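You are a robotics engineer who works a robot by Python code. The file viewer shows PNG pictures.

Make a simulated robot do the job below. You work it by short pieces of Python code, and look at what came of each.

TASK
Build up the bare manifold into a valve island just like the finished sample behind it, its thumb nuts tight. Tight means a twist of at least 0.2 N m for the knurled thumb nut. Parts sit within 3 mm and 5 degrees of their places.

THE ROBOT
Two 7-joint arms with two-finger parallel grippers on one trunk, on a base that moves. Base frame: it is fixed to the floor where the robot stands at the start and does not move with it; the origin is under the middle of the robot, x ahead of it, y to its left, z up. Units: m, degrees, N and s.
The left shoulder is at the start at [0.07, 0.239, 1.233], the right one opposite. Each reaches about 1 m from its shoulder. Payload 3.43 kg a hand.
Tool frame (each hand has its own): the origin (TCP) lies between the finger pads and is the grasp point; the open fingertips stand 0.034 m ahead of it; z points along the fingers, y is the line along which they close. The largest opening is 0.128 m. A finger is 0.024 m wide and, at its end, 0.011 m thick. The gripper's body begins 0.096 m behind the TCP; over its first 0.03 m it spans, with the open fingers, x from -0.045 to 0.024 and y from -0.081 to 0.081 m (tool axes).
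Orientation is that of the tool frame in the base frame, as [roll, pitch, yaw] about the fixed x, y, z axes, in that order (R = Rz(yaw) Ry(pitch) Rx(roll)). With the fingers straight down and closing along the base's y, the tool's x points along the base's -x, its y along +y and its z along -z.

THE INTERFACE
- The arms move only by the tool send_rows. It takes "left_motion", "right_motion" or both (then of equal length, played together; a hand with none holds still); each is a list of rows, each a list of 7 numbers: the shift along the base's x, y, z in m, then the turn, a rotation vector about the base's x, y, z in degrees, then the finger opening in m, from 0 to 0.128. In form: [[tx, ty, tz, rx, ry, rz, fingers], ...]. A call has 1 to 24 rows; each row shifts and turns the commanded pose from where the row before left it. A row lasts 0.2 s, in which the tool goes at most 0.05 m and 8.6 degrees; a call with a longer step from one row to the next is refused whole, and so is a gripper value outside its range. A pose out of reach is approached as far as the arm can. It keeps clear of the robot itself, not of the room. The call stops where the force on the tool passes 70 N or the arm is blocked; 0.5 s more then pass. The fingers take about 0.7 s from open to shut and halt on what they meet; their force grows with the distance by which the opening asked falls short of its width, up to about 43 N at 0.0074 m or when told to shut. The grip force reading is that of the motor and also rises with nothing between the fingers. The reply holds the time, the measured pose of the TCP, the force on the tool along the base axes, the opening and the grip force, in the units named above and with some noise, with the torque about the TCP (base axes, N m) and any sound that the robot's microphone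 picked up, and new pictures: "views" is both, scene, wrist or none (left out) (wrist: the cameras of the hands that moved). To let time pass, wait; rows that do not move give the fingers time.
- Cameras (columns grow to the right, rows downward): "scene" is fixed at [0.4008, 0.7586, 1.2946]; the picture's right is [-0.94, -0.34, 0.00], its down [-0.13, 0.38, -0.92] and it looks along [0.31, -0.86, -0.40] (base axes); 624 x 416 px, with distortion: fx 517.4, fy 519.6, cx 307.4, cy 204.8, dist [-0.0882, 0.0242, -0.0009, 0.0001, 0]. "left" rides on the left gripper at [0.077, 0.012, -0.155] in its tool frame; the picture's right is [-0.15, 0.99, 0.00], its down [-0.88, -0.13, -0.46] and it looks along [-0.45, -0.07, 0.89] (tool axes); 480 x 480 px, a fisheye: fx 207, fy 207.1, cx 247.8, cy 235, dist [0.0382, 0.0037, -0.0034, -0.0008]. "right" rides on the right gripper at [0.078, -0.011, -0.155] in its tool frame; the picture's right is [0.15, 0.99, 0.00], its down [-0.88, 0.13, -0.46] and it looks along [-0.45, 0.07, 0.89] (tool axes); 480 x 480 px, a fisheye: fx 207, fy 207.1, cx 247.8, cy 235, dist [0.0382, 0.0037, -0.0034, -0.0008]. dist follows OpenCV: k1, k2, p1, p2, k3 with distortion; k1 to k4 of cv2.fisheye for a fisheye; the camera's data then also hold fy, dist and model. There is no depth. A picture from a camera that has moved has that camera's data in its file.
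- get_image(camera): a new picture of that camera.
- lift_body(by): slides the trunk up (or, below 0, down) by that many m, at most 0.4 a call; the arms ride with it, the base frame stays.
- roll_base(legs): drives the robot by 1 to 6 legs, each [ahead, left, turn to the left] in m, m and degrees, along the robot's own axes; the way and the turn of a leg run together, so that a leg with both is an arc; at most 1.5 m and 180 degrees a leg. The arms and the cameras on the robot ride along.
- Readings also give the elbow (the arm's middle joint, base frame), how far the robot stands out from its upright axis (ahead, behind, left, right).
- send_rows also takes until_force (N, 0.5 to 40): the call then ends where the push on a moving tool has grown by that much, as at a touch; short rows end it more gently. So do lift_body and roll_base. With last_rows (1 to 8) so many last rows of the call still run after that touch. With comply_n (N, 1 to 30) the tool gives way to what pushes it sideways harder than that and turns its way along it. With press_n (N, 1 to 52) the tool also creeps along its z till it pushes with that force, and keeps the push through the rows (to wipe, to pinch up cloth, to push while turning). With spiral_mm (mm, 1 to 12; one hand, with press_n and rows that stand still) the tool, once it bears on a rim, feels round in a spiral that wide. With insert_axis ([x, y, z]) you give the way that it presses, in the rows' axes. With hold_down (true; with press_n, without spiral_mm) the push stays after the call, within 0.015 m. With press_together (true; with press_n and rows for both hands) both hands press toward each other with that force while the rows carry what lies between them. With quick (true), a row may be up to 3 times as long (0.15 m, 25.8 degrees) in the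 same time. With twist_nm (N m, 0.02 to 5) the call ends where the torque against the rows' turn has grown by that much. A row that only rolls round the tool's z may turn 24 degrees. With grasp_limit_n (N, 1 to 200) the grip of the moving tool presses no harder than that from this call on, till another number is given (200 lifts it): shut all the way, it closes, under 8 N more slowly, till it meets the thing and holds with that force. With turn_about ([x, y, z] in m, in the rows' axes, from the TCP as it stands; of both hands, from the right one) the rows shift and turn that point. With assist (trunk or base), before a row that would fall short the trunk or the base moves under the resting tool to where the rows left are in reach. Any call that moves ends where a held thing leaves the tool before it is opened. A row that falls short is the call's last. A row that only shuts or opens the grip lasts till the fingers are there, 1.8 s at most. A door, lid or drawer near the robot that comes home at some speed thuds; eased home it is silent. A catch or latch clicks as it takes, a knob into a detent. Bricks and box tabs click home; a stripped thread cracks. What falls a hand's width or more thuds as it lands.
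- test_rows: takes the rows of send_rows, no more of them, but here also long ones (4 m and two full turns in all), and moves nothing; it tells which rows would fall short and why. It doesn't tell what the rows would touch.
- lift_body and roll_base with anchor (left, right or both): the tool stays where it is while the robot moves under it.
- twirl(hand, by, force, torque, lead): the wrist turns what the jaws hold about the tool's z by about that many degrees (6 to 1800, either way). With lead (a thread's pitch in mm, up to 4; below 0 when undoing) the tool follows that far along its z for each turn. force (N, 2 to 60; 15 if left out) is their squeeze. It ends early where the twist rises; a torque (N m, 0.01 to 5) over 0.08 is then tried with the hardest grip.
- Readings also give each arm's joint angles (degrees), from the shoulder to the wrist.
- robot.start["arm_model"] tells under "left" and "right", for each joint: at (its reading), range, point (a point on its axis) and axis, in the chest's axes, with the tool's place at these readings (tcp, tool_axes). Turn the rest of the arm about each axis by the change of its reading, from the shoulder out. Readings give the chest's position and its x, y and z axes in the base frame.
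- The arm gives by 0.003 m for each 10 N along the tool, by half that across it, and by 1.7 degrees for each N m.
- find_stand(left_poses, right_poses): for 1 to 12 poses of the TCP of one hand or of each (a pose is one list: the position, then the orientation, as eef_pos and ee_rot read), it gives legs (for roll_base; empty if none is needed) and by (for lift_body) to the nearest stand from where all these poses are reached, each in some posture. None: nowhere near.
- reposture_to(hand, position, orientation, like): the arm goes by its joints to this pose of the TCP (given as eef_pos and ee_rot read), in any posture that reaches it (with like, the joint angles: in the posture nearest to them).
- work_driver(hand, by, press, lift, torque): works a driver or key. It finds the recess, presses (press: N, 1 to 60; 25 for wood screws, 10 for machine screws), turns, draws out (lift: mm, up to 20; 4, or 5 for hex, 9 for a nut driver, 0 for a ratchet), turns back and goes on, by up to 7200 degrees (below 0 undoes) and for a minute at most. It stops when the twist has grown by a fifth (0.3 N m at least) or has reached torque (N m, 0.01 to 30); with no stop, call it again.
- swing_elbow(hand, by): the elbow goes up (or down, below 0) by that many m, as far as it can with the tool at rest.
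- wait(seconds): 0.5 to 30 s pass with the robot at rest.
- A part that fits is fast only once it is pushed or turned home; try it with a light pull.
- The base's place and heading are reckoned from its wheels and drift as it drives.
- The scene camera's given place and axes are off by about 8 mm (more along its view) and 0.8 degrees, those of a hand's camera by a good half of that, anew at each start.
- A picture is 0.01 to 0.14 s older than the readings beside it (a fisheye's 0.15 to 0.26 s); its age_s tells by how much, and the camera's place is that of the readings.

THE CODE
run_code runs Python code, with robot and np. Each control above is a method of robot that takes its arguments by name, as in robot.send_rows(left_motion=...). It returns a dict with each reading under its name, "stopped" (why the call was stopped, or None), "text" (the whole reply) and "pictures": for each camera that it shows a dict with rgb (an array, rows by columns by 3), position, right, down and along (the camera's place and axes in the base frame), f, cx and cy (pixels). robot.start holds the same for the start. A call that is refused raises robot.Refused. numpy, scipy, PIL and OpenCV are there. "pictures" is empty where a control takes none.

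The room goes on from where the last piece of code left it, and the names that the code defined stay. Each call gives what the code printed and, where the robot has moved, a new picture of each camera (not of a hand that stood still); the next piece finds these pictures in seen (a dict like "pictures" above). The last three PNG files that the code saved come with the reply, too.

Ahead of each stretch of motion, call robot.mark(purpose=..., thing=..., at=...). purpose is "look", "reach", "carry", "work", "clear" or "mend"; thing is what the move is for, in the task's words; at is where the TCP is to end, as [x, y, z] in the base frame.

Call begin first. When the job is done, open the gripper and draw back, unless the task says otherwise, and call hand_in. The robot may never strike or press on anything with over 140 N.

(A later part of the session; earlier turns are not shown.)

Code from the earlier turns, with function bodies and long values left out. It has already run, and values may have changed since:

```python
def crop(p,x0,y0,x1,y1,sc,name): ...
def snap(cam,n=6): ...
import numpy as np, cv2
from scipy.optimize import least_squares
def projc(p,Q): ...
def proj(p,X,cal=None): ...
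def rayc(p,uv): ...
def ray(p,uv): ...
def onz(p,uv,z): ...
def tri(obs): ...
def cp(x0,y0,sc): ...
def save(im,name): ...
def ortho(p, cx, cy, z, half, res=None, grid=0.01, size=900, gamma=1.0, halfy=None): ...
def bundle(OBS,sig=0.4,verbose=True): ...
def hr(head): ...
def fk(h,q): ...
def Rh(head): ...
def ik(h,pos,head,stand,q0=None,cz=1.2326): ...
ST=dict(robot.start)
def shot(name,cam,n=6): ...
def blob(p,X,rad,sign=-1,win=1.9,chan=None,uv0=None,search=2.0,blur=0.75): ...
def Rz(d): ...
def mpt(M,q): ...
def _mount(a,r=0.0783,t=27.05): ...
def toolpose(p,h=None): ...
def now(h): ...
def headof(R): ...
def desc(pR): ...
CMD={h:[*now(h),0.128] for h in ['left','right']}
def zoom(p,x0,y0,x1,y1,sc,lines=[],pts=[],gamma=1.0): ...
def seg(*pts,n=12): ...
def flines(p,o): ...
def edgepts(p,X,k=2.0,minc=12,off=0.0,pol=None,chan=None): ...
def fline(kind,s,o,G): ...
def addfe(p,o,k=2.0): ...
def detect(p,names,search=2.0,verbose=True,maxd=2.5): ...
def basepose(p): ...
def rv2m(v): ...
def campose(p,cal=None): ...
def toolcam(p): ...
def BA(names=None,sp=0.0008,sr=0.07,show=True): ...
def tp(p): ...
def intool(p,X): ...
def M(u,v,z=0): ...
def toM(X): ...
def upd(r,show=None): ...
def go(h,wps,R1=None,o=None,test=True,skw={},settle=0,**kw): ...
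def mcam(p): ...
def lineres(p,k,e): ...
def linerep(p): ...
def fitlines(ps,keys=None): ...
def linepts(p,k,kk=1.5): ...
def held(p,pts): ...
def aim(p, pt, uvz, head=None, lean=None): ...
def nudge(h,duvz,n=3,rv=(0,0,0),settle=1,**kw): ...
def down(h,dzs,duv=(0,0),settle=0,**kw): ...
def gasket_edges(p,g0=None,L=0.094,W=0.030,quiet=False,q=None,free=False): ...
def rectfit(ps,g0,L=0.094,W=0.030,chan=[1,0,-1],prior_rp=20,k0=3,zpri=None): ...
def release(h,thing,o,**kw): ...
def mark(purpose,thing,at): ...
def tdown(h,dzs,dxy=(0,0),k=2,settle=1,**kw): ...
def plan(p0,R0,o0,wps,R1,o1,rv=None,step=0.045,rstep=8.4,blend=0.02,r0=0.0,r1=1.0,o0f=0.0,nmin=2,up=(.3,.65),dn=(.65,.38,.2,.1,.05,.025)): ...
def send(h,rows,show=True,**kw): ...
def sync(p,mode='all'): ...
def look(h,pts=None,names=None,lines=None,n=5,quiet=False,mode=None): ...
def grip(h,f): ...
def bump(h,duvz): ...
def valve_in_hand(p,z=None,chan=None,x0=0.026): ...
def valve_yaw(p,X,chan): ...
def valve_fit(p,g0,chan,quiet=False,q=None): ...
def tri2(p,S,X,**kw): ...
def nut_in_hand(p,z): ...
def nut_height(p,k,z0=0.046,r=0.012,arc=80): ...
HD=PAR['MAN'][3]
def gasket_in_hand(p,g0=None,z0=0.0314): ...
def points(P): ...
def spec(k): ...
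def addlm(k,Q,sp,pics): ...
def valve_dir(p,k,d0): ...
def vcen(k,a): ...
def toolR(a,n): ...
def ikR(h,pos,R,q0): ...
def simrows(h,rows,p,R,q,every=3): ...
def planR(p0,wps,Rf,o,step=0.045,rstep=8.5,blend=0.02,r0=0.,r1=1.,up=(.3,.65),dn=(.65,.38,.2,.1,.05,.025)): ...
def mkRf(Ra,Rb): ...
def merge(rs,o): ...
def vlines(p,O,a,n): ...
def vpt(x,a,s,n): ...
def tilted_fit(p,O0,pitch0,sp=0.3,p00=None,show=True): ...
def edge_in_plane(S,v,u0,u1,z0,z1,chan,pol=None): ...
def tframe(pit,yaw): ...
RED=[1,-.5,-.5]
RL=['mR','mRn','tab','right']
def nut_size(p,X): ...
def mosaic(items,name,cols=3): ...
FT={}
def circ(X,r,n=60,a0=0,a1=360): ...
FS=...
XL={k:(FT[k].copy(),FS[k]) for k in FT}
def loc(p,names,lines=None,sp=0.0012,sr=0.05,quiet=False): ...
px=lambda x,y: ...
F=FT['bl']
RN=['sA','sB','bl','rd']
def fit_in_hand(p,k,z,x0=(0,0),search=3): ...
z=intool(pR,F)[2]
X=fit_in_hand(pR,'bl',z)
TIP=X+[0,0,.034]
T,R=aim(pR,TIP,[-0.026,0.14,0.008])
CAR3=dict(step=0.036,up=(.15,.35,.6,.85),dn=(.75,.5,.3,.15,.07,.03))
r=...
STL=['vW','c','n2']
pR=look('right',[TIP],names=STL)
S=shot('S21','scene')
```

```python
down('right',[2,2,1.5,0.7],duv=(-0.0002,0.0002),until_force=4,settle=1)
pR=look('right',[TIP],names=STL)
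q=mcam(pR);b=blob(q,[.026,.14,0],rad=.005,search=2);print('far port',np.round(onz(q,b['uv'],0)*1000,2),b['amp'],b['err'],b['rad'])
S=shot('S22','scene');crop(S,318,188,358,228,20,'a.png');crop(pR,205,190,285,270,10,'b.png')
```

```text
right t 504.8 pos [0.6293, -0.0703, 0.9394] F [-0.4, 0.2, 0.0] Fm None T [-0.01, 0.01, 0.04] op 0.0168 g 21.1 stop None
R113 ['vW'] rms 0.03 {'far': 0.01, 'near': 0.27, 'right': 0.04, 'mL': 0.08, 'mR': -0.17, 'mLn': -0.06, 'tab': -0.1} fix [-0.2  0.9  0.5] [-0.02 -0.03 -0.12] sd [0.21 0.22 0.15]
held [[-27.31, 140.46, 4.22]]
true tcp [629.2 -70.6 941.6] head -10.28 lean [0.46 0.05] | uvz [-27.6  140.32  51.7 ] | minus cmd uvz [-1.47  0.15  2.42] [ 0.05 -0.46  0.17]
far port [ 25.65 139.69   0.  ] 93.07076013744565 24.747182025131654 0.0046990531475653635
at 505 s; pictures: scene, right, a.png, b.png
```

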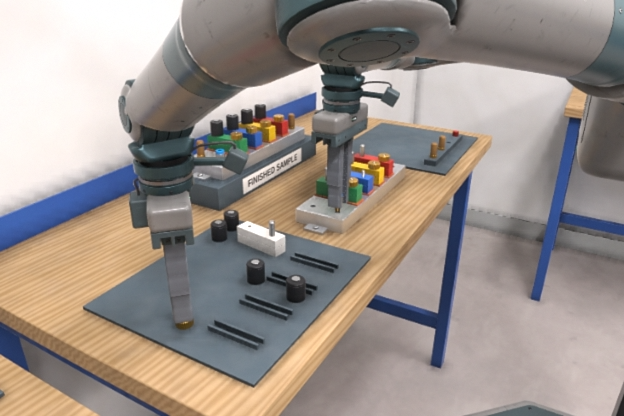

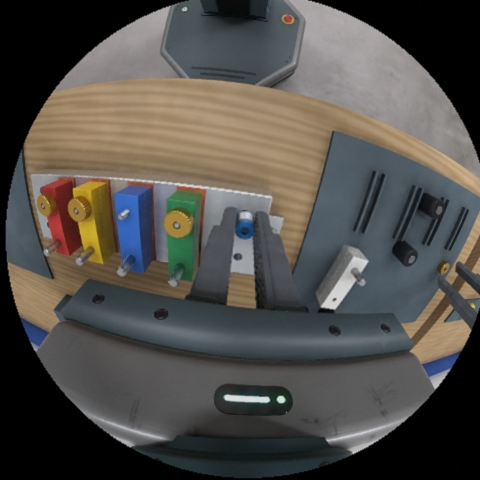

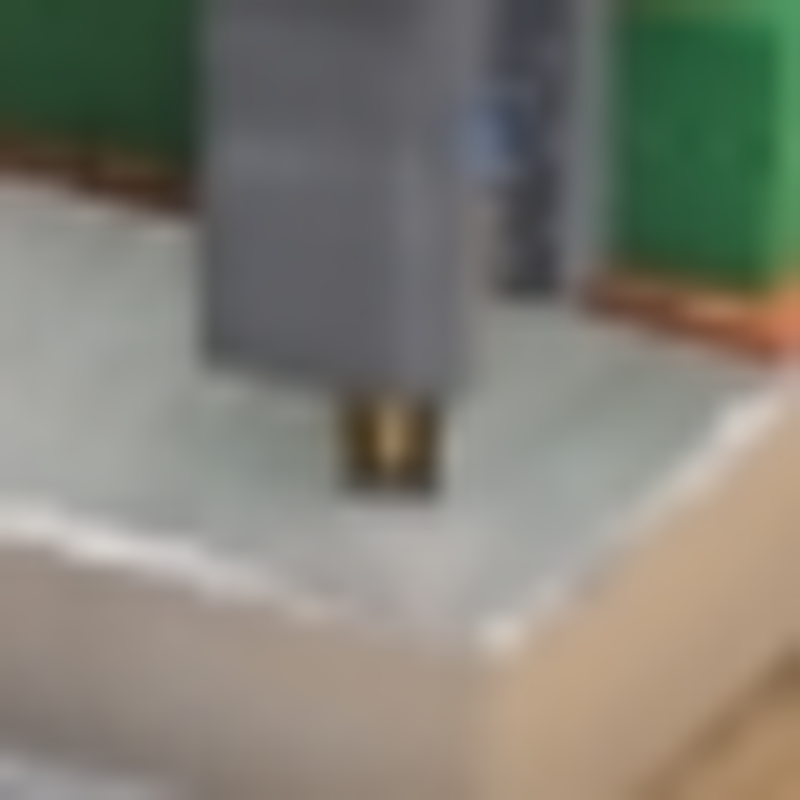

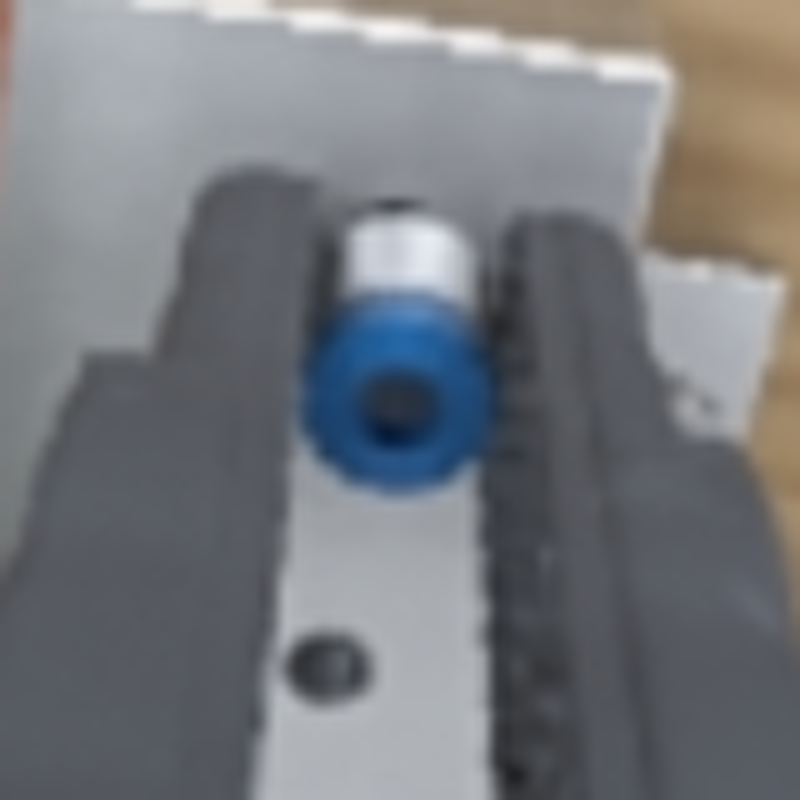

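```python
r=down('right',[0.6,0.8,1,1,1,1,1,1.5,1.5,1.5,1.5,1,1,.8,.7,.6,.5,.5],duv=(0.0008,-0.0004),until_force=5)
pR=look('right',[TIP],names=STL);X2=fit_in_hand(pR,'bl',z)
S=shot('S23','scene');crop(S,318,188,358,228,20,'a.png')
```

```text
right t 508.8 pos [0.6296, -0.0709, 0.927] F [-1.6, 0.6, 0.2] Fm None T [0.04, 0.07, 0.01] op 0.0168 g 21.1 stop stopped in row 17 (right hand): the force on the tool changed by as much as was asked; the commanded pose now lies on the row's line, as far along as the tool got
  extra {'heard': 'snap'}
R114 ['cA', 'vW'] rms 0.04 {'far': 0.04, 'near': 0.25, 'right': 0.01, 'mL': 0.12, 'mR': -0.22, 'mLn': -0.0, 'tab': -0.17} fix [-0.6  0.6 -0.1] [-0.02 -0.02 -0.12] sd [0.18 0.2  0.12]
held [[-27.19, 139.87, -9.61]]
true tcp [629.4 -71.3 927.7] head -10.26 lean [0.16 0.17] | uvz [-27.22 139.68  37.87] | minus cmd uvz [-1.89 -0.09  5.59] [ 0.17 -0.16  0.2 ]
bl in hand [-0.76 -0.26 13.47] rad 3.43 amp 55 err 11.0
at 509 s; pictures: scene, right, a.png
```

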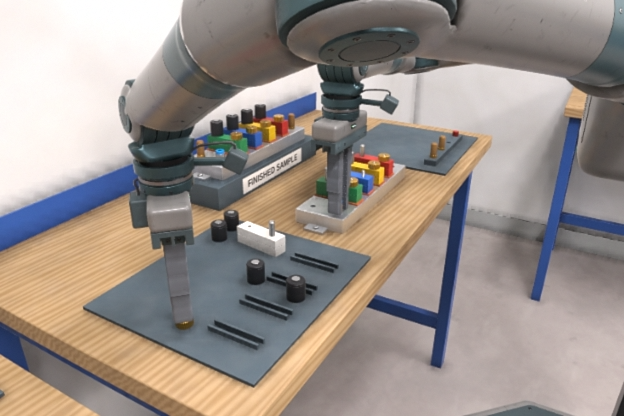

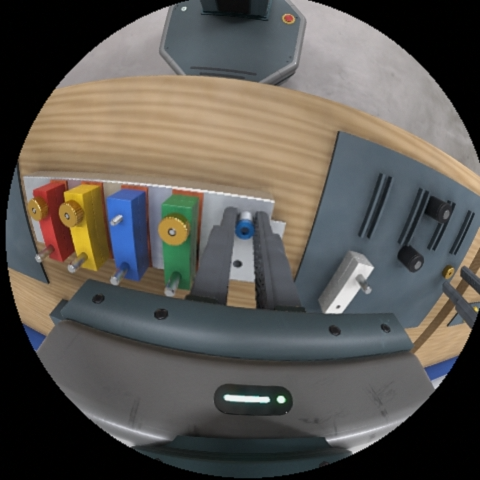

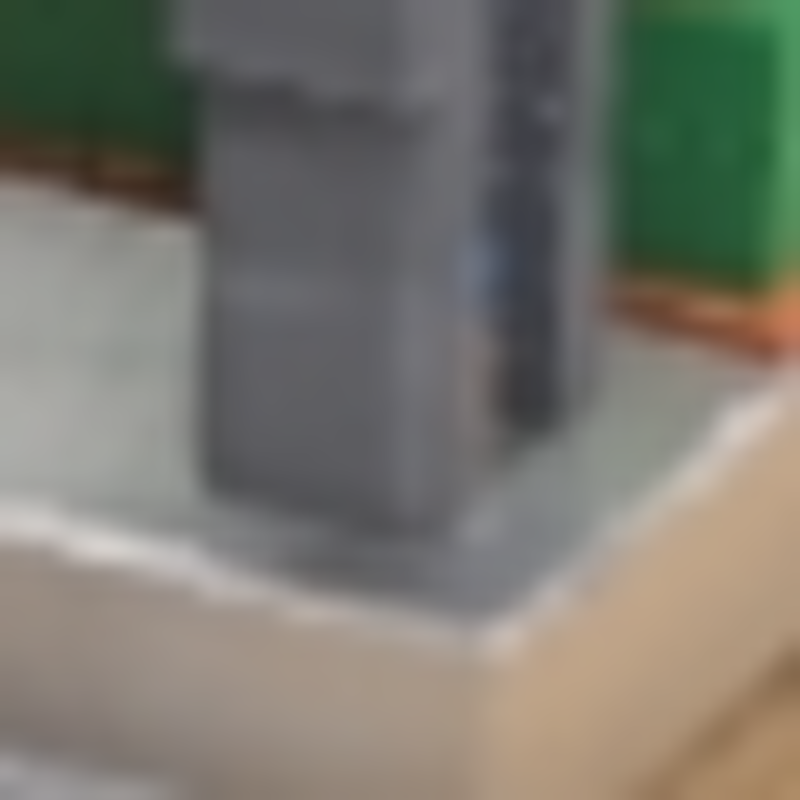

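```python
sync(pR,'all')
mark('work','blue push-in fitting',CMD['right'][0])
r=down('right',[-.5,-.5,-.4,-.4,-.4,-.4,-.4,-.4],until_force=3,settle=2)
pR=look('right',[TIP],names=STL);X2=fit_in_hand(pR,'bl',z)
```

```text
true tcp [629.4 -71.3 927.7] head -10.26 lean [0.16 0.17] | uvz [-27.22 139.68  37.87] | minus cmd uvz [-1.89 -0.09  5.59] [ 0.17 -0.16  0.2 ]
right t 510.4 pos [0.6296, -0.071, 0.927] F [0.2, 3.7, 0.0] Fm None T [0.01, 0.08, 0.05] op 0.0168 g 21.1 stop stopped in row 6 (right hand): the force on the tool changed by as much as was asked; the commanded pose now lies on the row's line, as far along as the tool got
R115 ['vW'] rms 0.02 {'far': -0.01, 'near': 0.22, 'right': -0.02, 'mL': 0.09, 'mR': -0.16, 'mLn': -0.03, 'tab': -0.09} fix [-0.6  0.7 -0.2] [-0.03 -0.01 -0.11] sd [0.19 0.21 0.15]
held [[-27.22, 139.99, -9.77]]
true tcp [629.4 -71.2 927.6] head -10.27 lean [0.21 0.2 ] | uvz [-27.28 139.77  37.71] | minus cmd uvz [-0.06  0.09 -2.76] [ 0.03 -0.05 -0.01]
bl in hand [-0.77 -0.24 13.47] rad 3.43 amp 57 err 11.5
at 510 s; pictures: scene
```

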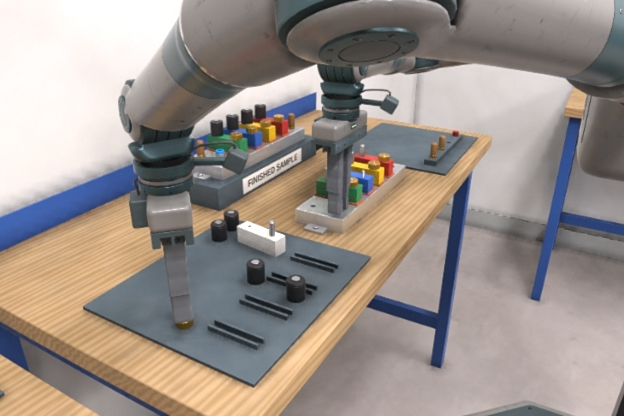

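```python
sync(pR,'all')
r=down('right',[-.8,-.8],duv=(0,0.0003),until_force=9,settle=3)
pR=look('right',[TIP],names=STL);X2=fit_in_hand(pR,'bl',z)
```

```text
true tcp [629.4 -71.2 927.6] head -10.27 lean [0.21 0.2 ] | uvz [-27.28 139.77  37.71] | minus cmd uvz [-0.06  0.09 -2.76] [ 0.03 -0.05 -0.01]
right t 511.6 pos [0.6296, -0.071, 0.927] F [0.6, 3.3, -5.6] Fm [0.28, 3.6, -4.56] T [0.04, 0.02, 0.02] op 0.0168 g 20.7 stop None
R116 ['vW'] rms 0.03 {'far': -0.01, 'near': 0.23, 'right': 0.05, 'mL': 0.09, 'mR': -0.19, 'mLn': -0.03, 'tab': -0.1} fix [-0.6  0.7 -0.2] [-0.03 -0.02 -0.1 ] sd [0.19 0.21 0.15]
held [[-27.2, 140.0, -9.78]]
true tcp [629.4 -71.2 927.6] head -10.27 lean [0.21 0.2 ] | uvz [-27.27 139.77  37.69] | minus cmd uvz [ 0.02 -0.3  -1.62] [ 0. -0. -0.]
bl in hand [-0.72 -0.2  13.47] rad 3.43 amp 54 err 10.6
at 512 s; pictures: scene
```

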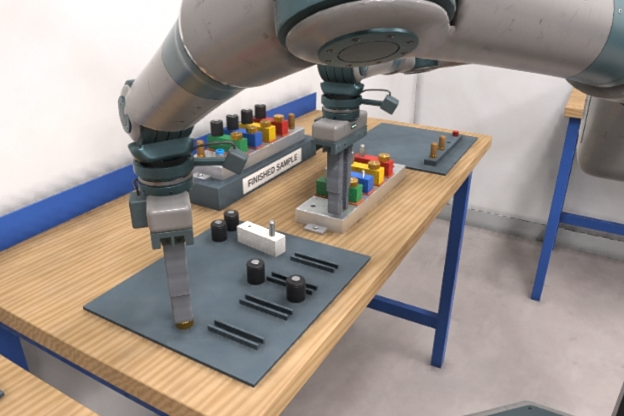

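```python
release('right','blue push-in fitting',0.030)
F=FT['sB'];G=F+[0,0,.006]
p0=CMD['right'][0]
mark('reach','silencer',G)
go('right',[np.r_[p0[:2],0.99],M(-.04,.09,.103),np.r_[G[:2],0.985],np.r_[G[:2],0.957]],HD,0.030,settle=1)
RN=['sA','sB','rd']
pR=look('right',None,names=RN,lines=RL)
z=intool(pR,F)[2];print(np.round(intool(pR,F)*1000,2)); X=fit_in_hand(pR,'sB',z)
S=shot('S24','scene');crop(S,290,160,380,240,10,'a.png')
```

```text
right t 513.0 pos [0.6296, -0.0705, 0.927] F [-1.1, 0.9, 0.2] Fm [0.72, 0.13, -0.17] T [0.0, 0.01, 0.0] op 0.0298 g 0.0 stop None
right t 517.6 pos [0.4887, -0.5438, 0.9563] F [-0.4, -0.2, 0.5] Fm None T [0.02, -0.02, 0.01] op 0.0298 g 0.0 stop None
R117 ['sA', 'rd'] rms 0.34 {'mR': -0.33, 'mRn': -0.12, 'tab': 0.22, 'right': 0.67} fix [ 1.5 -0.7 -0.7] [-0.02 -0.    0.04] sd [0.23 0.32 0.3 ]
true tcp [ 489.8 -545.2  956.4] head -10.59 lean [-0.11  0.07] | uvz [ -78.49 -351.74   66.48] | minus cmd uvz [ 1.87 -2.19 -0.64] [ 0.07  0.11 -0.14]
[ 1.79  2.15 41.5 ]
sB in hand [ 3.56  0.6  41.5 ] rad 6.71 amp 25 err 7.5
at 518 s; pictures: scene, right, a.png
```

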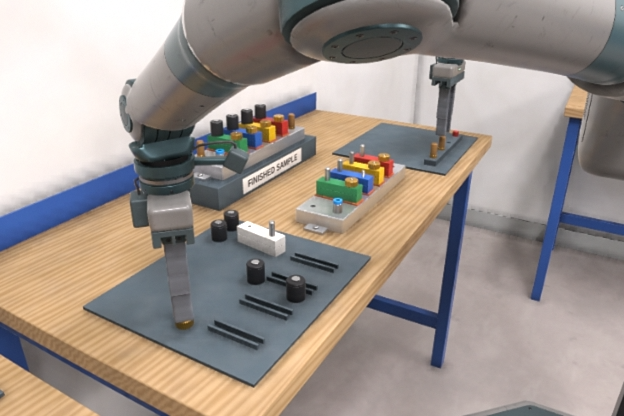

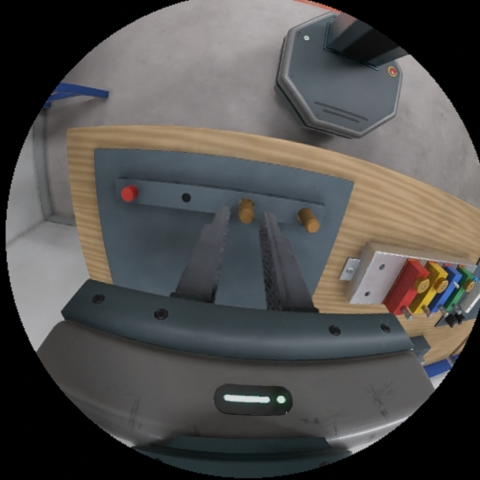

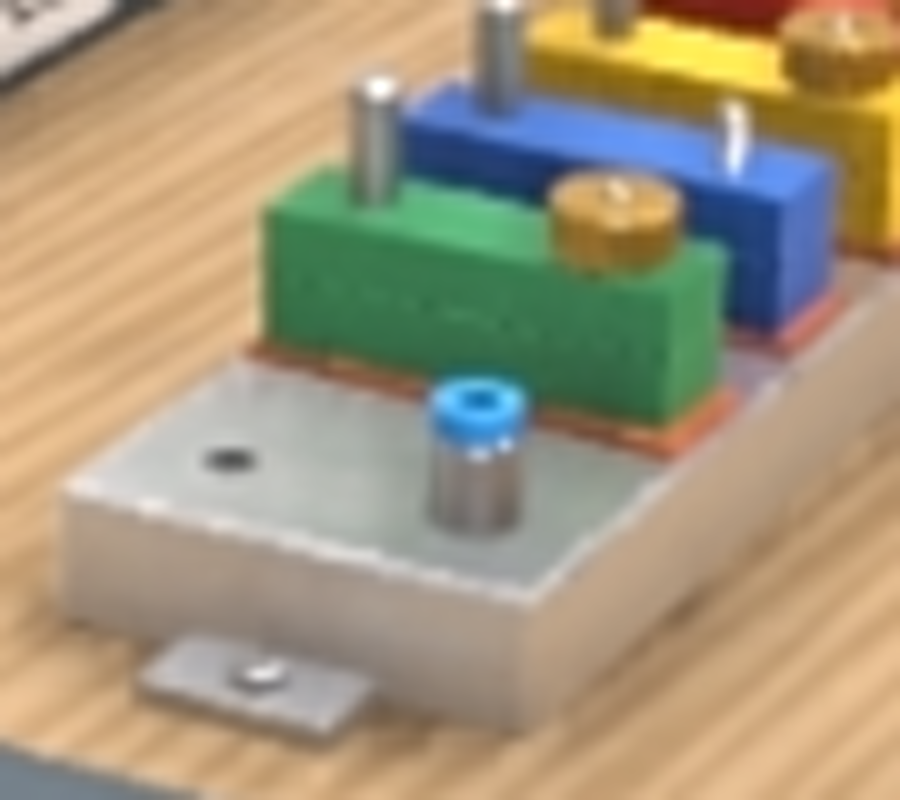

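```python
r=tdown('right',[5,5,5,5,5,5,3,1.3,0.7],(0.0011,0.0011),settle=1,until_force=4)
pR=look('right',None,names=RN,lines=RL);Xm=intool(pR,F);z=Xm[2];print(np.round(Xm*1000,2))
b=blob(pR,M(-.08,-.4195,-.011),rad=.005,search=3);print('hole',np.round(toM(onz(pR,b['uv'],M(0,0,-.011)[2]))*1000,2),b)
q=toolcam(pR)
save(zoom(pR,205,190,285,270,11,lines=[proj(q,circ(Xm,.0065)),proj(q,circ(Xm+[0,0,.036],.009))],gamma=.7),'a.png')
```

```text
right t 519.9 pos [0.4877, -0.5424, 0.9195] F [0.1, 0.6, -0.2] Fm None T [0.04, 0.01, 0.02] op 0.0298 g 0.0 stop None
R118 ['rd'] rms 0.05 {'mR': -0.05, 'mRn': -0.16, 'tab': 0.51} fix [ 1.7 -1.4 -0.9] [-0.01  0.01  0.06] sd [0.21 0.31 0.27]
true tcp [ 488.6 -544.2  919.7] head -10.55 lean [-0.11  0.03] | uvz [ -79.92 -350.94   29.8 ] | minus cmd uvz [ 1.54 -2.5  -2.33] [ 0.03  0.11 -0.09]
[0.44 1.4  4.81]
hole [ -78.94 -421.3   -11.  ] {'uv': array([174.7323, 209.153 ]), 'amp': np.float64(61.55717229453979), 'err': np.float64(2.864268391516299), 'rad': np.float64(0.005418852198963585)}
at 520 s; pictures: scene, right, a.png
```

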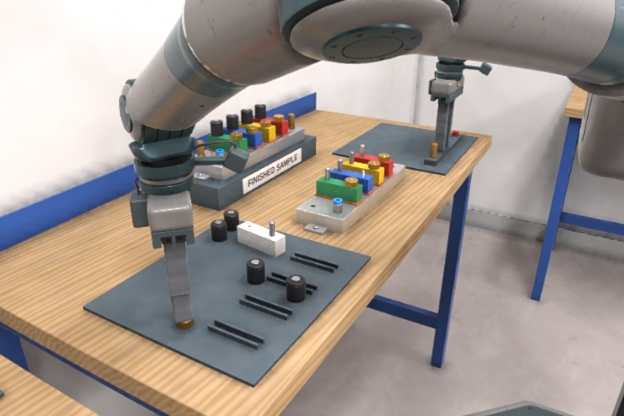

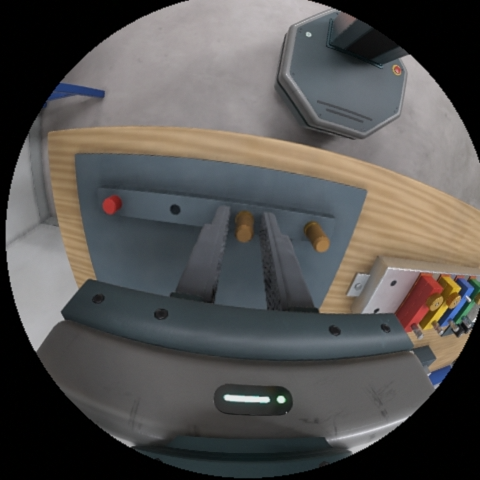

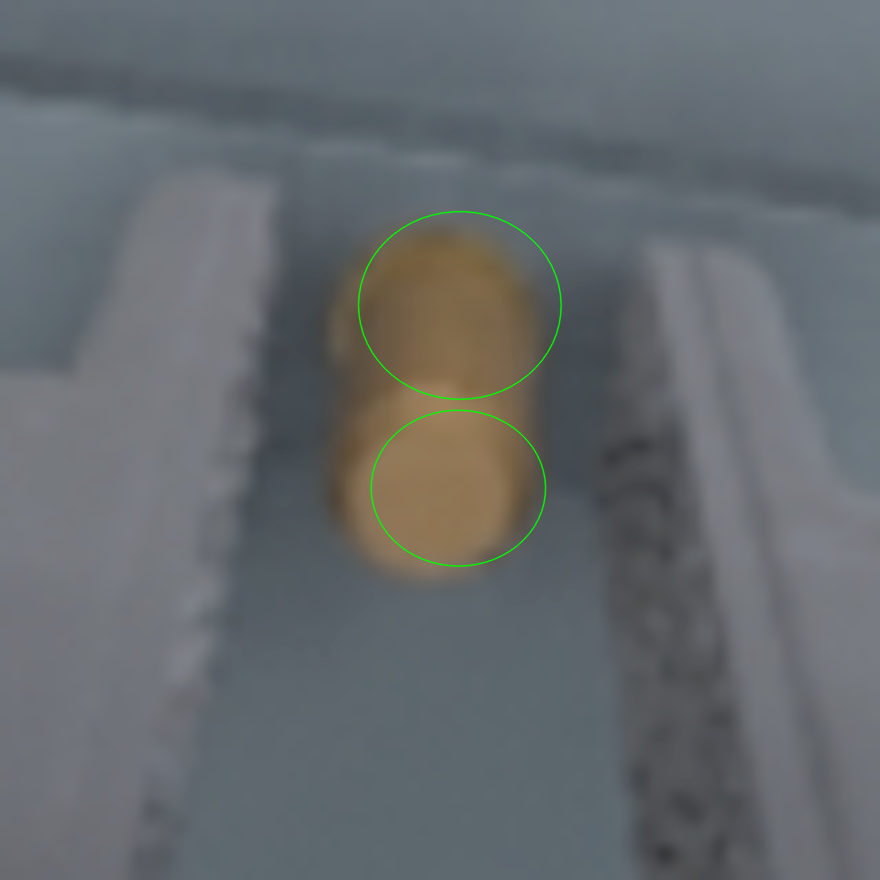

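```python
HS=dict(rad=.0054,sign=-1)
XL['ob']=(M(-.080,-.4195,-.011),HS);RN=['sA','rd','ob']
def sil_fit(p,z,x0=(0,0),quiet=False):
    # silhouette of the silencer in the tool frame: top end (chamfered) and collar end, each gives x,y at its own depth
    q=toolcam(p);c=campose(q)[0];a0=np.degrees(np.arctan2(c[1],c[0]));out=[]
    for dz,rr,aa,sp in((.0025,.008,a0+180,85),(.036,.009,a0,70)):
        C=np.array([x0[0],x0[1],z+dz])
        for it in range(2):
            e,_=edgepts(q,circ(C,rr,40,aa-sp,aa+sp),3 if it==0 else 1.5,minc=5,chan=[1,0,-1]);W=onz(q,e,C[2])[:,:2]
            def f(x):
                d=(np.linalg.norm(W-x,axis=1)-rr)/.0003;return d/(1+d*d)**.3
            C[:2]=least_squares(f,C[:2],x_scale=.001).x
        out.append(C)
    if not quiet: print('silencer top/collar in hand',np.round(np.array(out)*1000,2).tolist())
    return np.array(out)
r=grip('right',20)
pR=look('right',None,names=RN,lines=RL);Xm=intool(pR,F);z=Xm[2];print('model top',np.round(Xm*1000,2),'hole',np.round(intool(pR,M(-.08,-.3496,-.021))*1000,2));sil_fit(pR,z)
mark('carry','silencer',M(0.026,0.14,0.041))
r=down('right',[-1.5,-3,-4,-5,-5,-5,-3],until_force=8,settle=1)
pR=look('right',None,names=RN,lines=RL);SF=sil_fit(pR,z)
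q=toolcam(pR);save(zoom(pR,205,190,285,270,11,lines=[proj(q,circ(SF[0],.008)),proj(q,circ(SF[1],.009))],gamma=.7),'a.png')
```

```text
right t 521.2 pos [0.4881, -0.5425, 0.92] F [0.6, -0.7, 0.4] Fm [0.01, -0.1, 0.34] T [-0.02, -0.01, 0.04] op 0.015 g 16.8 stop None
R119 ['rd'] rms 0.06 {'mR': -0.07, 'mRn': -0.15, 'tab': 0.48} fix [ 2.  -2.  -1.6] [-0.02  0.01  0.06] sd [0.21 0.31 0.27]
true tcp [ 489.  -544.8  919.1] head -10.57 lean [-0.33 -0.  ] | uvz [ -79.37 -351.49   29.26] | minus cmd uvz [ 2.09 -3.04 -2.87] [-0.    0.33 -0.11]
model top [0.97 1.95 4.27] hole [ 0.35  1.94 50.26]
silencer top/collar in hand [[0.81, -0.29, 6.77], [-0.77, -0.24, 40.27]]
right t 523.3 pos [0.4898, -0.5431, 0.9461] F [-0.5, -0.8, -0.3] Fm None T [0.01, 0.01, 0.0] op 0.015 g 16.9 stop None
R120 ['sA', 'rd', 'ob'] rms 0.38 {'mR': -0.86, 'mRn': -0.28, 'tab': 0.17, 'right': 0.14} fix [ 1.6 -1.  -1.1] [-0.02  0.   -0.02] sd [0.22 0.28 0.31]
true tcp [ 490.4 -543.   946. ] head -10.58 lean [-0.33  0.05] | uvz [ -78.31 -349.47   56.15] | minus cmd uvz [ 3.16 -1.02 -2.48] [ 0.05  0.33 -0.12]
silencer top/collar in hand [[0.87, -0.34, 6.77], [-0.59, -0.27, 40.27]]
at 523 s; pictures: scene, right, a.png
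```

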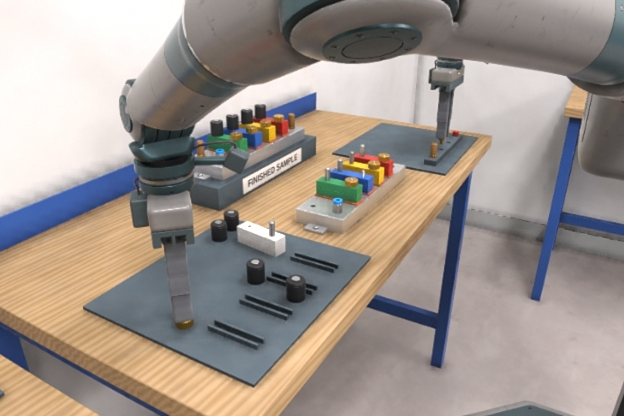

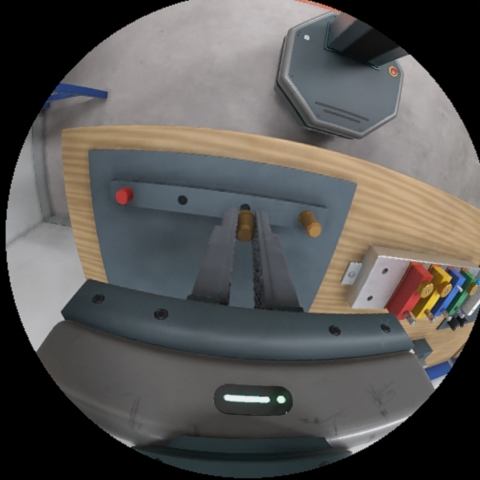

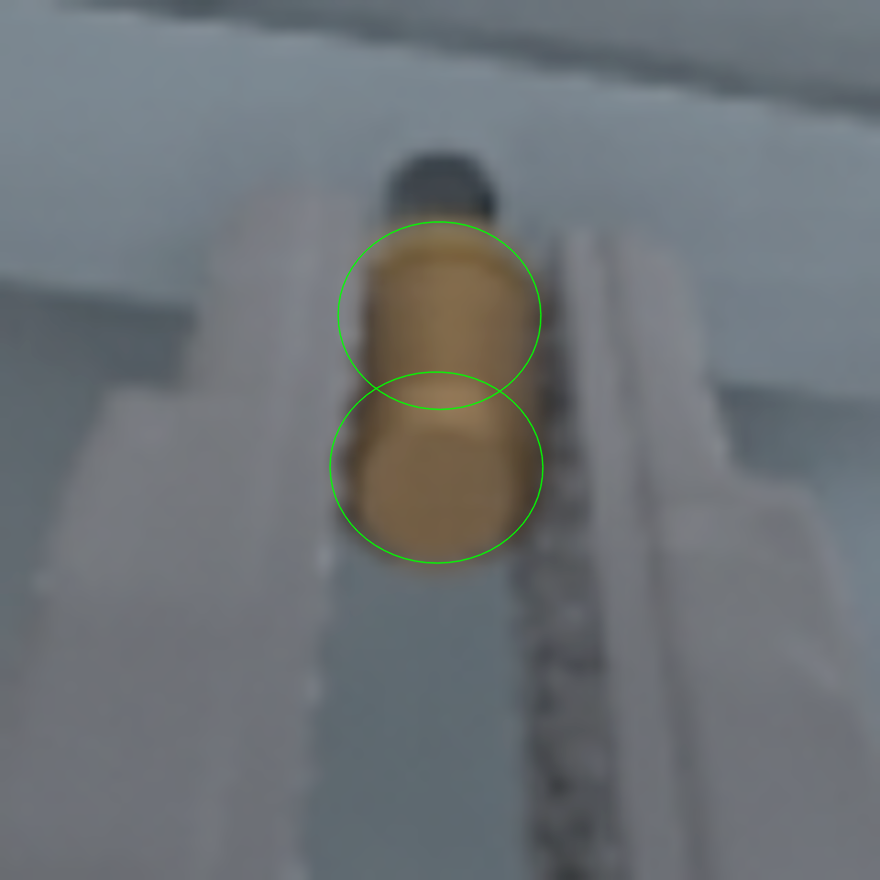

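```python
XL.pop('sB',None);XL['oB']=(M(-.080,-.3496,-.011),HS)
TIP=np.array([-0.0002,-0.00025,0.0505])
sync(pR,'all')
T,R=aim(pR,TIP,[0.026,0.14,0.008])
r=go('right',[M(-.04,-.335,.063),M(.085,-.15,.066),M(.085,.11,.066),M(.055,.142,.066),np.r_[T[:2],T[2]+.006],T],R,settle=1,blend=0.03,**CAR3)
pR=look('right',[TIP],names=STL);SF2=sil_fit(pR,z)
q=mcam(pR);b=blob(q,[-.026,.14,.024],search=2,**FS['bl']);print('blue',np.round(onz(q,b['uv'],.024)*1000,2),b['amp'],b['err'],b['rad'])
S=shot('S25','scene');crop(S,290,160,380,240,10,'a.png')
```

```text
true tcp [ 490.4 -543.   946. ] head -10.58 lean [-0.33  0.05] | uvz [ -78.31 -349.47   56.15] | minus cmd uvz [ 3.16 -1.02 -2.48] [ 0.05  0.33 -0.12]
right t 528.9 pos [0.6803, -0.0795, 0.9493] F [-0.1, 0.1, -0.3] Fm None T [-0.01, 0.03, -0.01] op 0.015 g 17.5 stop None
R121 ['cA', 'cC', 'vW', 'n2'] rms 0.06 {'near': -0.11, 'left': 0.13, 'right': -0.02, 'mL': -0.01, 'mR': -0.25, 'mLn': -0.15, 'tab': 0.13} fix [0.3 1.  0.3] [-0.11  0.02 -0.  ] sd [0.19 0.16 0.11]
held [[24.5, 141.78, 8.74]]
true tcp [680.4 -78.4 949.1] head -10.25 lean [0.18 0.13] | uvz [ 24.17 141.9   59.24] | minus cmd uvz [-1.63  1.65  0.74] [ 0.13 -0.18  0.2 ]
silencer top/collar in hand [[0.23, -0.9, 6.77], [-0.18, -0.48, 40.27]]
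blue [-26.24 140.03  24.  ] 135.56830274610186 7.964613958562504 0.0036185229937754438
at 529 s; pictures: scene, right, a.png
```

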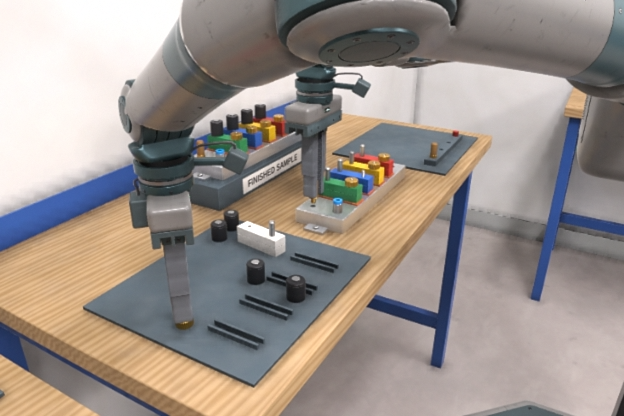

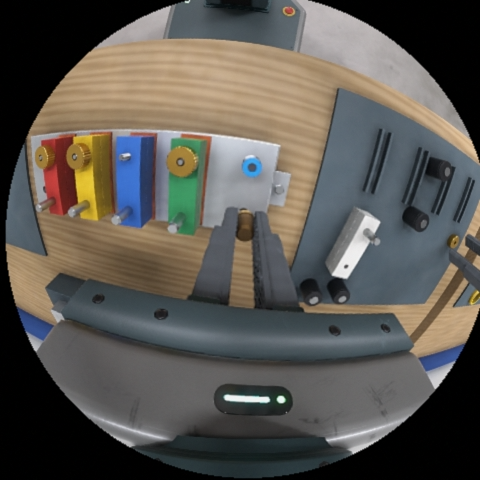

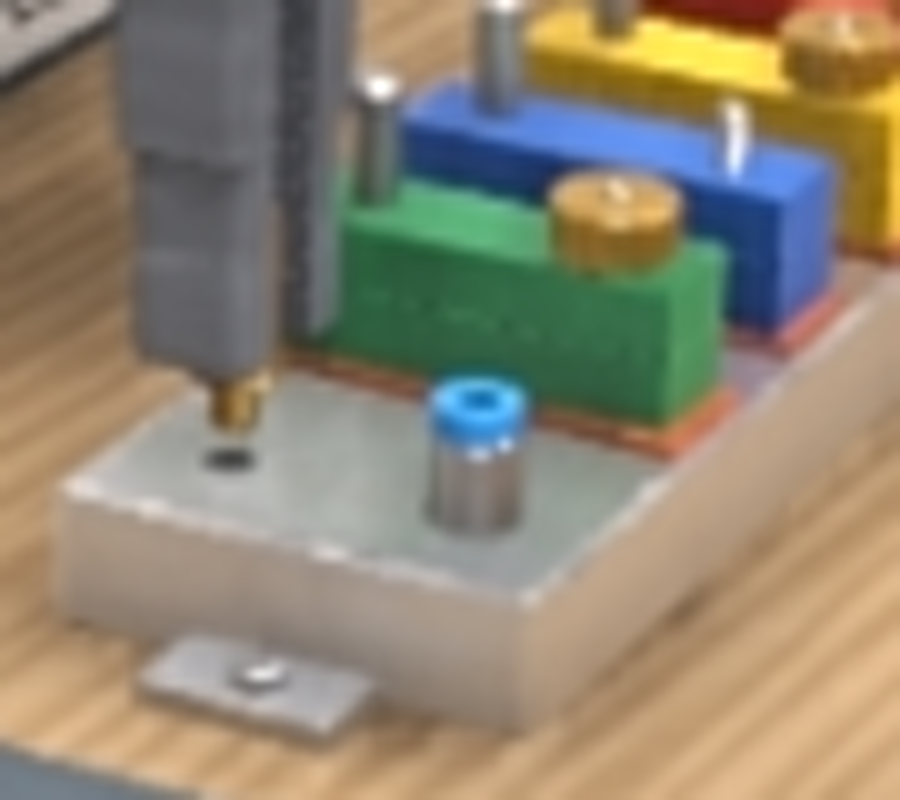

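```python
XL['BL']=(M(-.026,.14,.024),FS['bl']);STL=['vW','c','n2','BL']
down('right',[2,1.8,1,0.5],duv=(0.0009,-0.0010),until_force=4,settle=1)
pR=look('right',[TIP],names=STL)
S=shot('S26','scene');crop(S,293,180,333,220,20,'a.png')
```

```text
right t 530.2 pos [0.6796, -0.0819, 0.9459] F [-0.4, 0.1, -0.6] Fm None T [0.01, 0.0, -0.03] op 0.015 g 17.0 stop None
R122 ['cA', 'cC', 'cD', 'vW', 'n2', 'BL'] rms 0.06 {'near': 0.03, 'left': -0.04, 'right': 0.02, 'mL': -0.08, 'mR': -0.24, 'mLn': -0.17, 'tab': 0.09} fix [0.1 0.8 0.4] [-0.05  0.   -0.05] sd [0.16 0.13 0.1 ]
held [[24.76, 139.17, 5.2]]
true tcp [680.2 -81.  945.6] head -10.23 lean [0.16 0.11] | uvz [ 24.44 139.29  55.7 ] | minus cmd uvz [-2.26  0.04  2.5 ] [ 0.11 -0.16  0.23]
at 530 s; pictures: scene, right, a.png
```

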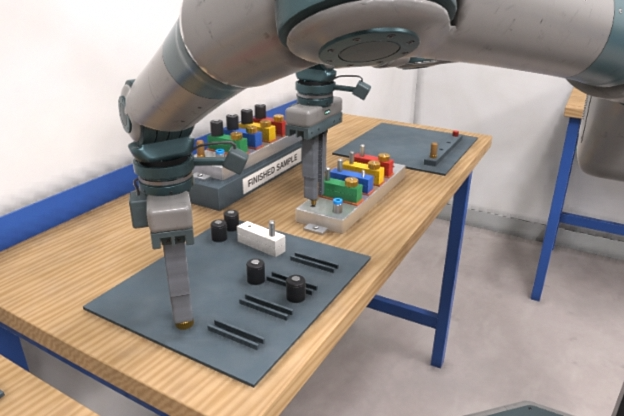

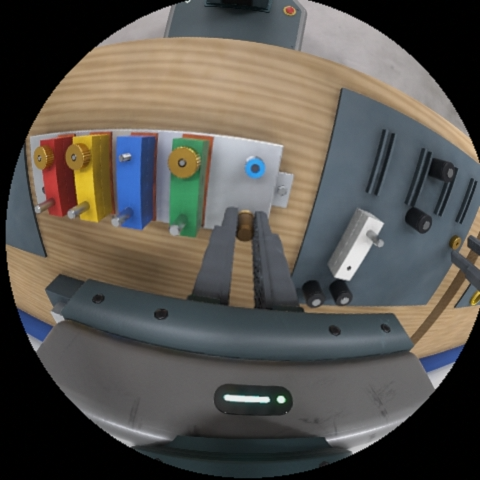

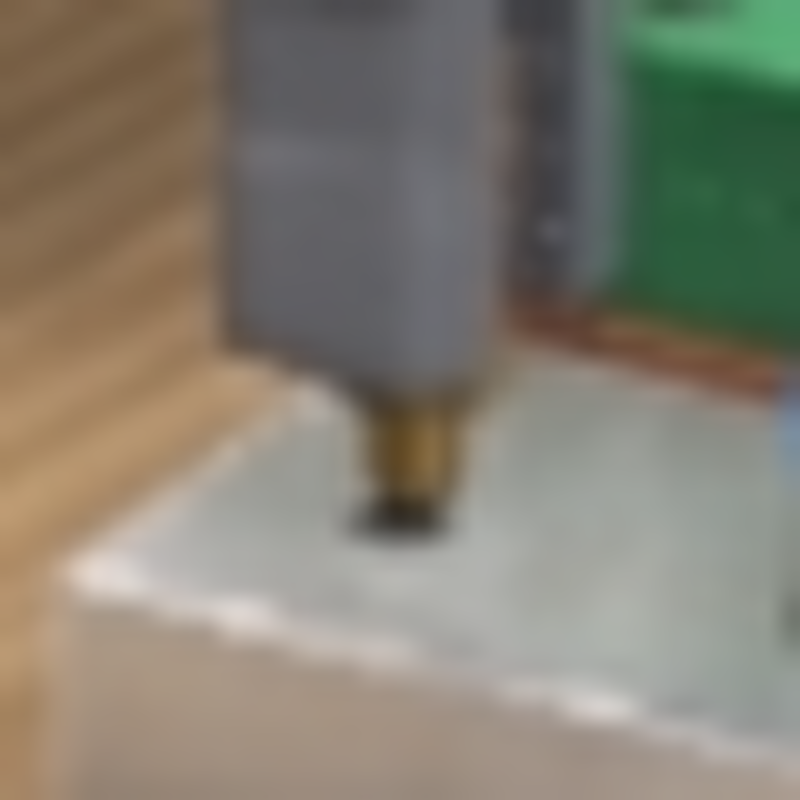

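```python
r=down('right',[0.6,0.8,1,1,1,1,1,1,1.5,1.5,1.5,1.5,1,1,.8,.7,.6,.5,.5],duv=(0.0011,0.0006),until_force=7)
pR=look('right',[TIP],names=STL);SF2=sil_fit(pR,z)
S=shot('S27','scene');crop(S,293,180,333,220,20,'a.png')
```

```text
right t 533.9 pos [0.6818, -0.0804, 0.93] F [-1.4, -2.4, -1.1] Fm None T [-0.07, 0.03, -0.02] op 0.015 g 16.6 stop stopped in row 16 (right hand): the force on the tool changed by as much as was asked; the commanded pose now lies on the row's line, as far along as the tool got
  extra {'heard': 'snap'}
R123 ['cA', 'cC', 'cD', 'vW', 'n2', 'BL'] rms 0.11 {'near': 0.06, 'left': 0.18, 'right': 0.1, 'mL': -0.07, 'mR': -0.32, 'mLn': -0.21, 'tab': 0.08} fix [ 0.1  0.6 -0.4] [-0.04  0.04  0.  ] sd [0.16 0.12 0.12]
held [[25.82, 139.86, -9.32]]
true tcp [681.4 -80.4 931. ] head -10.22 lean [ 0.04 -0.03] | uvz [ 25.58 140.13  41.18] | minus cmd uvz [-2.22  0.28  4.88] [-0.03 -0.04  0.23]
silencer top/collar in hand [[0.16, -0.83, 6.77], [-0.32, -0.25, 40.27]]
at 534 s; pictures: scene, right, a.png
```

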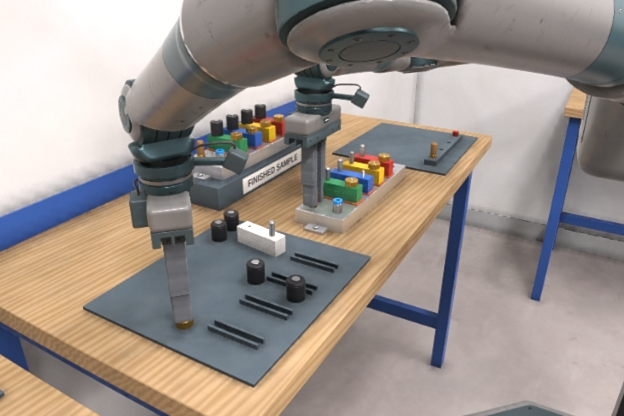

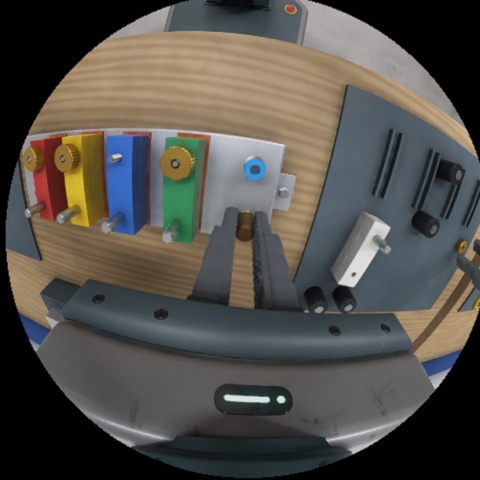

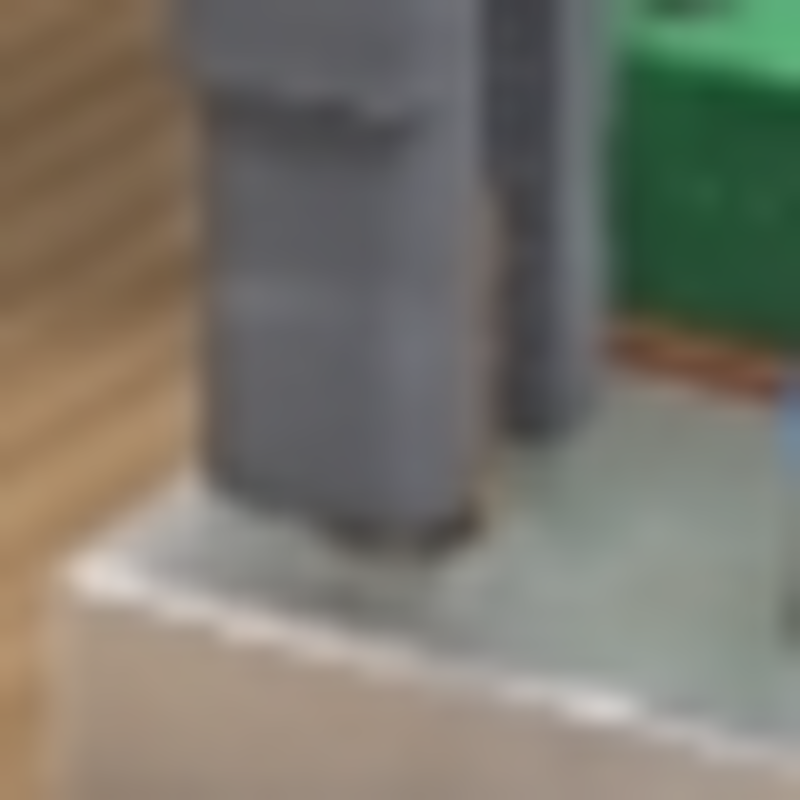

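```python
def pull(h,thing,p,mm=1.5):
    sync(p,'all');mark('work',thing,CMD[h][0]);z0=ST[h+'_eef_pos'][2]
    r=down(h,[-mm/2,-mm/2],until_force=9,settle=3)
    f=(r.get(h+'_mean force') or r[h+'_wrist_force'])[2];dz=(r[h+'_eef_pos'][2]-z0)*1000
    print('pull: force %.1f N, rose %.1f mm'%(f,dz));CMD[h][0]=CMD[h][0]-[0,0,(mm-dz)/1000]
    return f<-2.5 and dz<0.7
ok=pull('right','silencer',pR)
if ok:
    release('right','silencer',0.030)
    F=FT['rd'];G=F+[0,0,.0225]
    p0=CMD['right'][0]
    mark('reach','red plug',G)
    go('right',[np.r_[p0[:2],1.003],M(.01,.09,.115),M(-.02,-.2,.11),np.r_[G[:2],0.97],np.r_[G[:2],0.936]],HD,0.030,settle=1)
    RN=['sA','rd','ob','oB']
    pR=look('right',None,names=RN,lines=['mRn','tab'])
    z=intool(pR,F)[2];print(np.round(intool(pR,F)*1000,2)); X=fit_in_hand(pR,'rd',z)
    S=shot('S28','scene');crop(S,290,160,380,240,10,'a.png')
```

```text
true tcp [681.4 -80.4 931. ] head -10.22 lean [ 0.04 -0.03] | uvz [ 25.58 140.13  41.18] | minus cmd uvz [-2.22  0.28  4.88] [-0.03 -0.04  0.23]
right t 535.0 pos [0.6818, -0.0803, 0.93] F [-0.8, -3.9, -5.9] Fm [-0.48, -3.16, -4.41] T [-0.06, 0.07, 0.01] op 0.015 g 17.2 stop None
pull: force -4.4 N, rose 0.0 mm
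right t 536.6 pos [0.6815, -0.0803, 0.9298] F [0.1, -0.2, 0.1] Fm [0.55, -0.68, 0.35] T [0.01, -0.02, 0.01] op 0.0298 g 0.1 stop None
right t 541.8 pos [0.462, -0.6784, 0.9391] F [-1.1, 0.0, 0.0] Fm None T [0.01, 0.0, -0.03] op 0.0298 g 0.0 stop None
R124 ['ob', 'oB'] rms 0.12 {'mRn': -0.58, 'tab': 0.11} fix [ 1.2  0.9 -1.1] [ 0.01 -0.01 -0.03] sd [0.32 0.3  0.51]
true tcp [ 463.1 -679.   936.2] head -10.66 lean [ 0.22 -0.13] | uvz [ -80.53 -488.17   46.33] | minus cmd uvz [-0.5   0.98  0.2 ] [-0.13 -0.22 -0.21]
[-0.32 -0.91 43.34]
rd in hand [ 1.89 -1.18 43.34] rad 8.44 amp 61 err 14.7
at 542 s; pictures: scene, right, a.png
```

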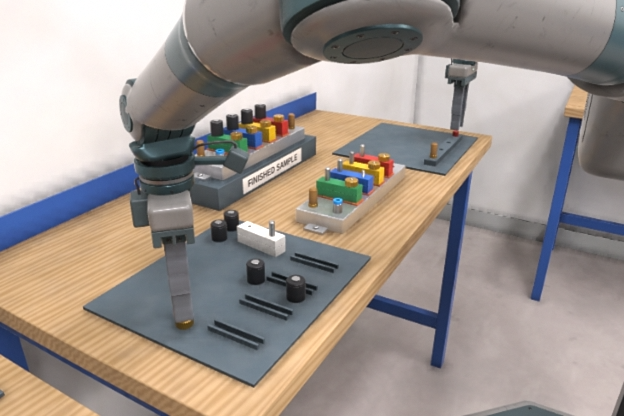

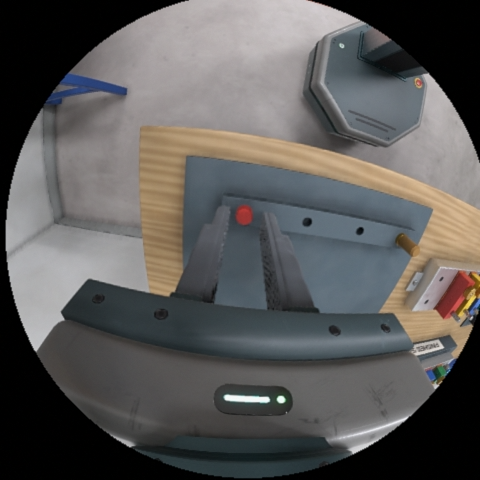

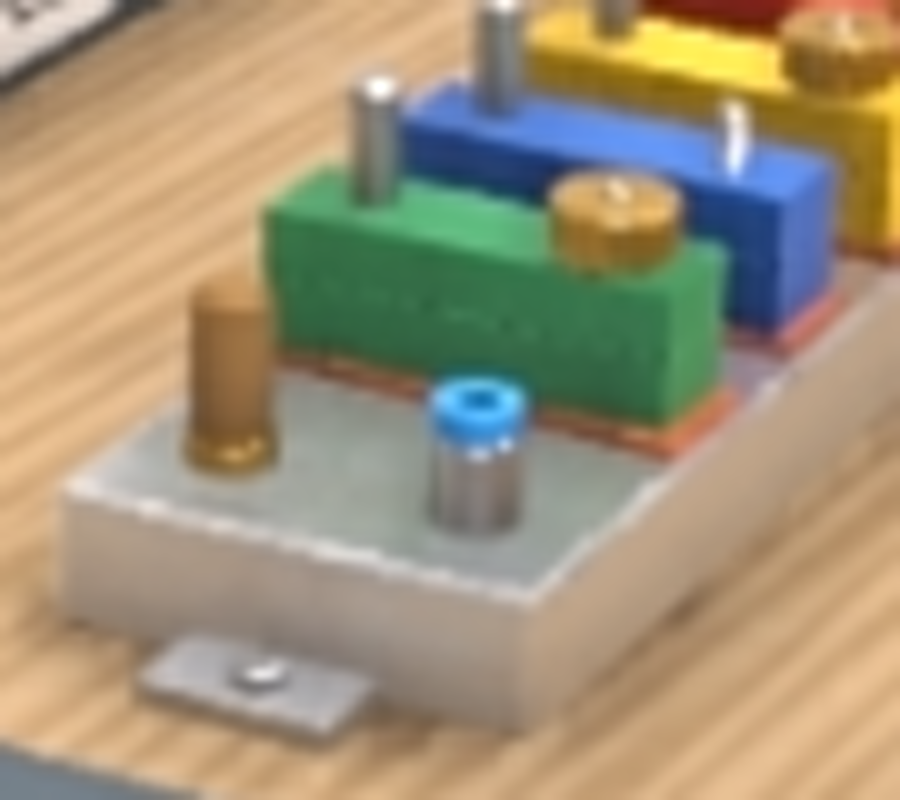

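```python
def cyl_fit(p,z,rr,h,chan,x0=(0,0),quiet=False,minc=5,sp=(85,60),q=None):
    q=toolcam(p) if q is None else q;c=campose(q)[0];a0=np.degrees(np.arctan2(c[1]-x0[1],c[0]-x0[0]));out=[]
    for dz,aa,s_ in((0,a0+180,sp[0]),(h,a0,sp[1])):
        C=np.array([x0[0],x0[1],z+dz])
        for it in range(2):
            e,_=edgepts(q,circ(C,rr,40,aa-s_,aa+s_),3 if it==0 else 1.5,minc=minc,chan=chan)
            if len(e)<5: break
            W=onz(q,e,C[2])[:,:2]
            def f(x):
                d=(np.linalg.norm(W-x,axis=1)-rr)/.0003;return d/(1+d*d)**.3
            C[:2]=least_squares(f,C[:2],x_scale=.001,method='lm').x
        out.append(C)
    if not quiet: print('top/bottom in hand',np.round(np.array(out)*1000,2).tolist())
    return np.array(out)
cyl_fit(pR,z,.008,.014,RED)
r=tdown('right',[5,5,4.5,3,1.3,0.7],(-0.0001,-0.0006),settle=1,until_force=4)
RN=['sA','ob','oB']
pR=look('right',None,names=RN,lines=['mRn','tab']);Xm=intool(pR,F);z=Xm[2];print(np.round(Xm*1000,2));SF=cyl_fit(pR,z,.008,.014,RED)
q=toolcam(pR);save(zoom(pR,205,190,285,270,11,lines=[proj(q,circ(SF[0],.008)),proj(q,circ(SF[1],.008))],gamma=.7),'a.png')
```

```text
top/bottom in hand [[-0.39, -0.98, 43.34], [-0.35, -0.99, 57.34]]
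right t 543.4 pos [0.4635, -0.6816, 0.9177] F [-0.8, 0.1, 0.3] Fm None T [0.02, -0.01, 0.0] op 0.0298 g 0.1 stop None
R125 ['ob', 'oB'] rms 0.09 {'mRn': -0.58, 'tab': 0.13} fix [ 0.9  0.7 -0.6] [ 0.01 -0.01 -0.03] sd [0.31 0.29 0.47]
true tcp [ 465.1 -680.4  916.3] head -10.65 lean [ 0.27 -0.13] | uvz [ -78.28 -489.19   26.4 ] | minus cmd uvz [ 1.65  0.57 -0.23] [-0.13 -0.27 -0.19]
[ 1.86  0.06 23.4 ]
top/bottom in hand [[1.94, 0.02, 23.4], [1.82, 0.02, 37.4]]
at 543 s; pictures: scene, right, a.png
```

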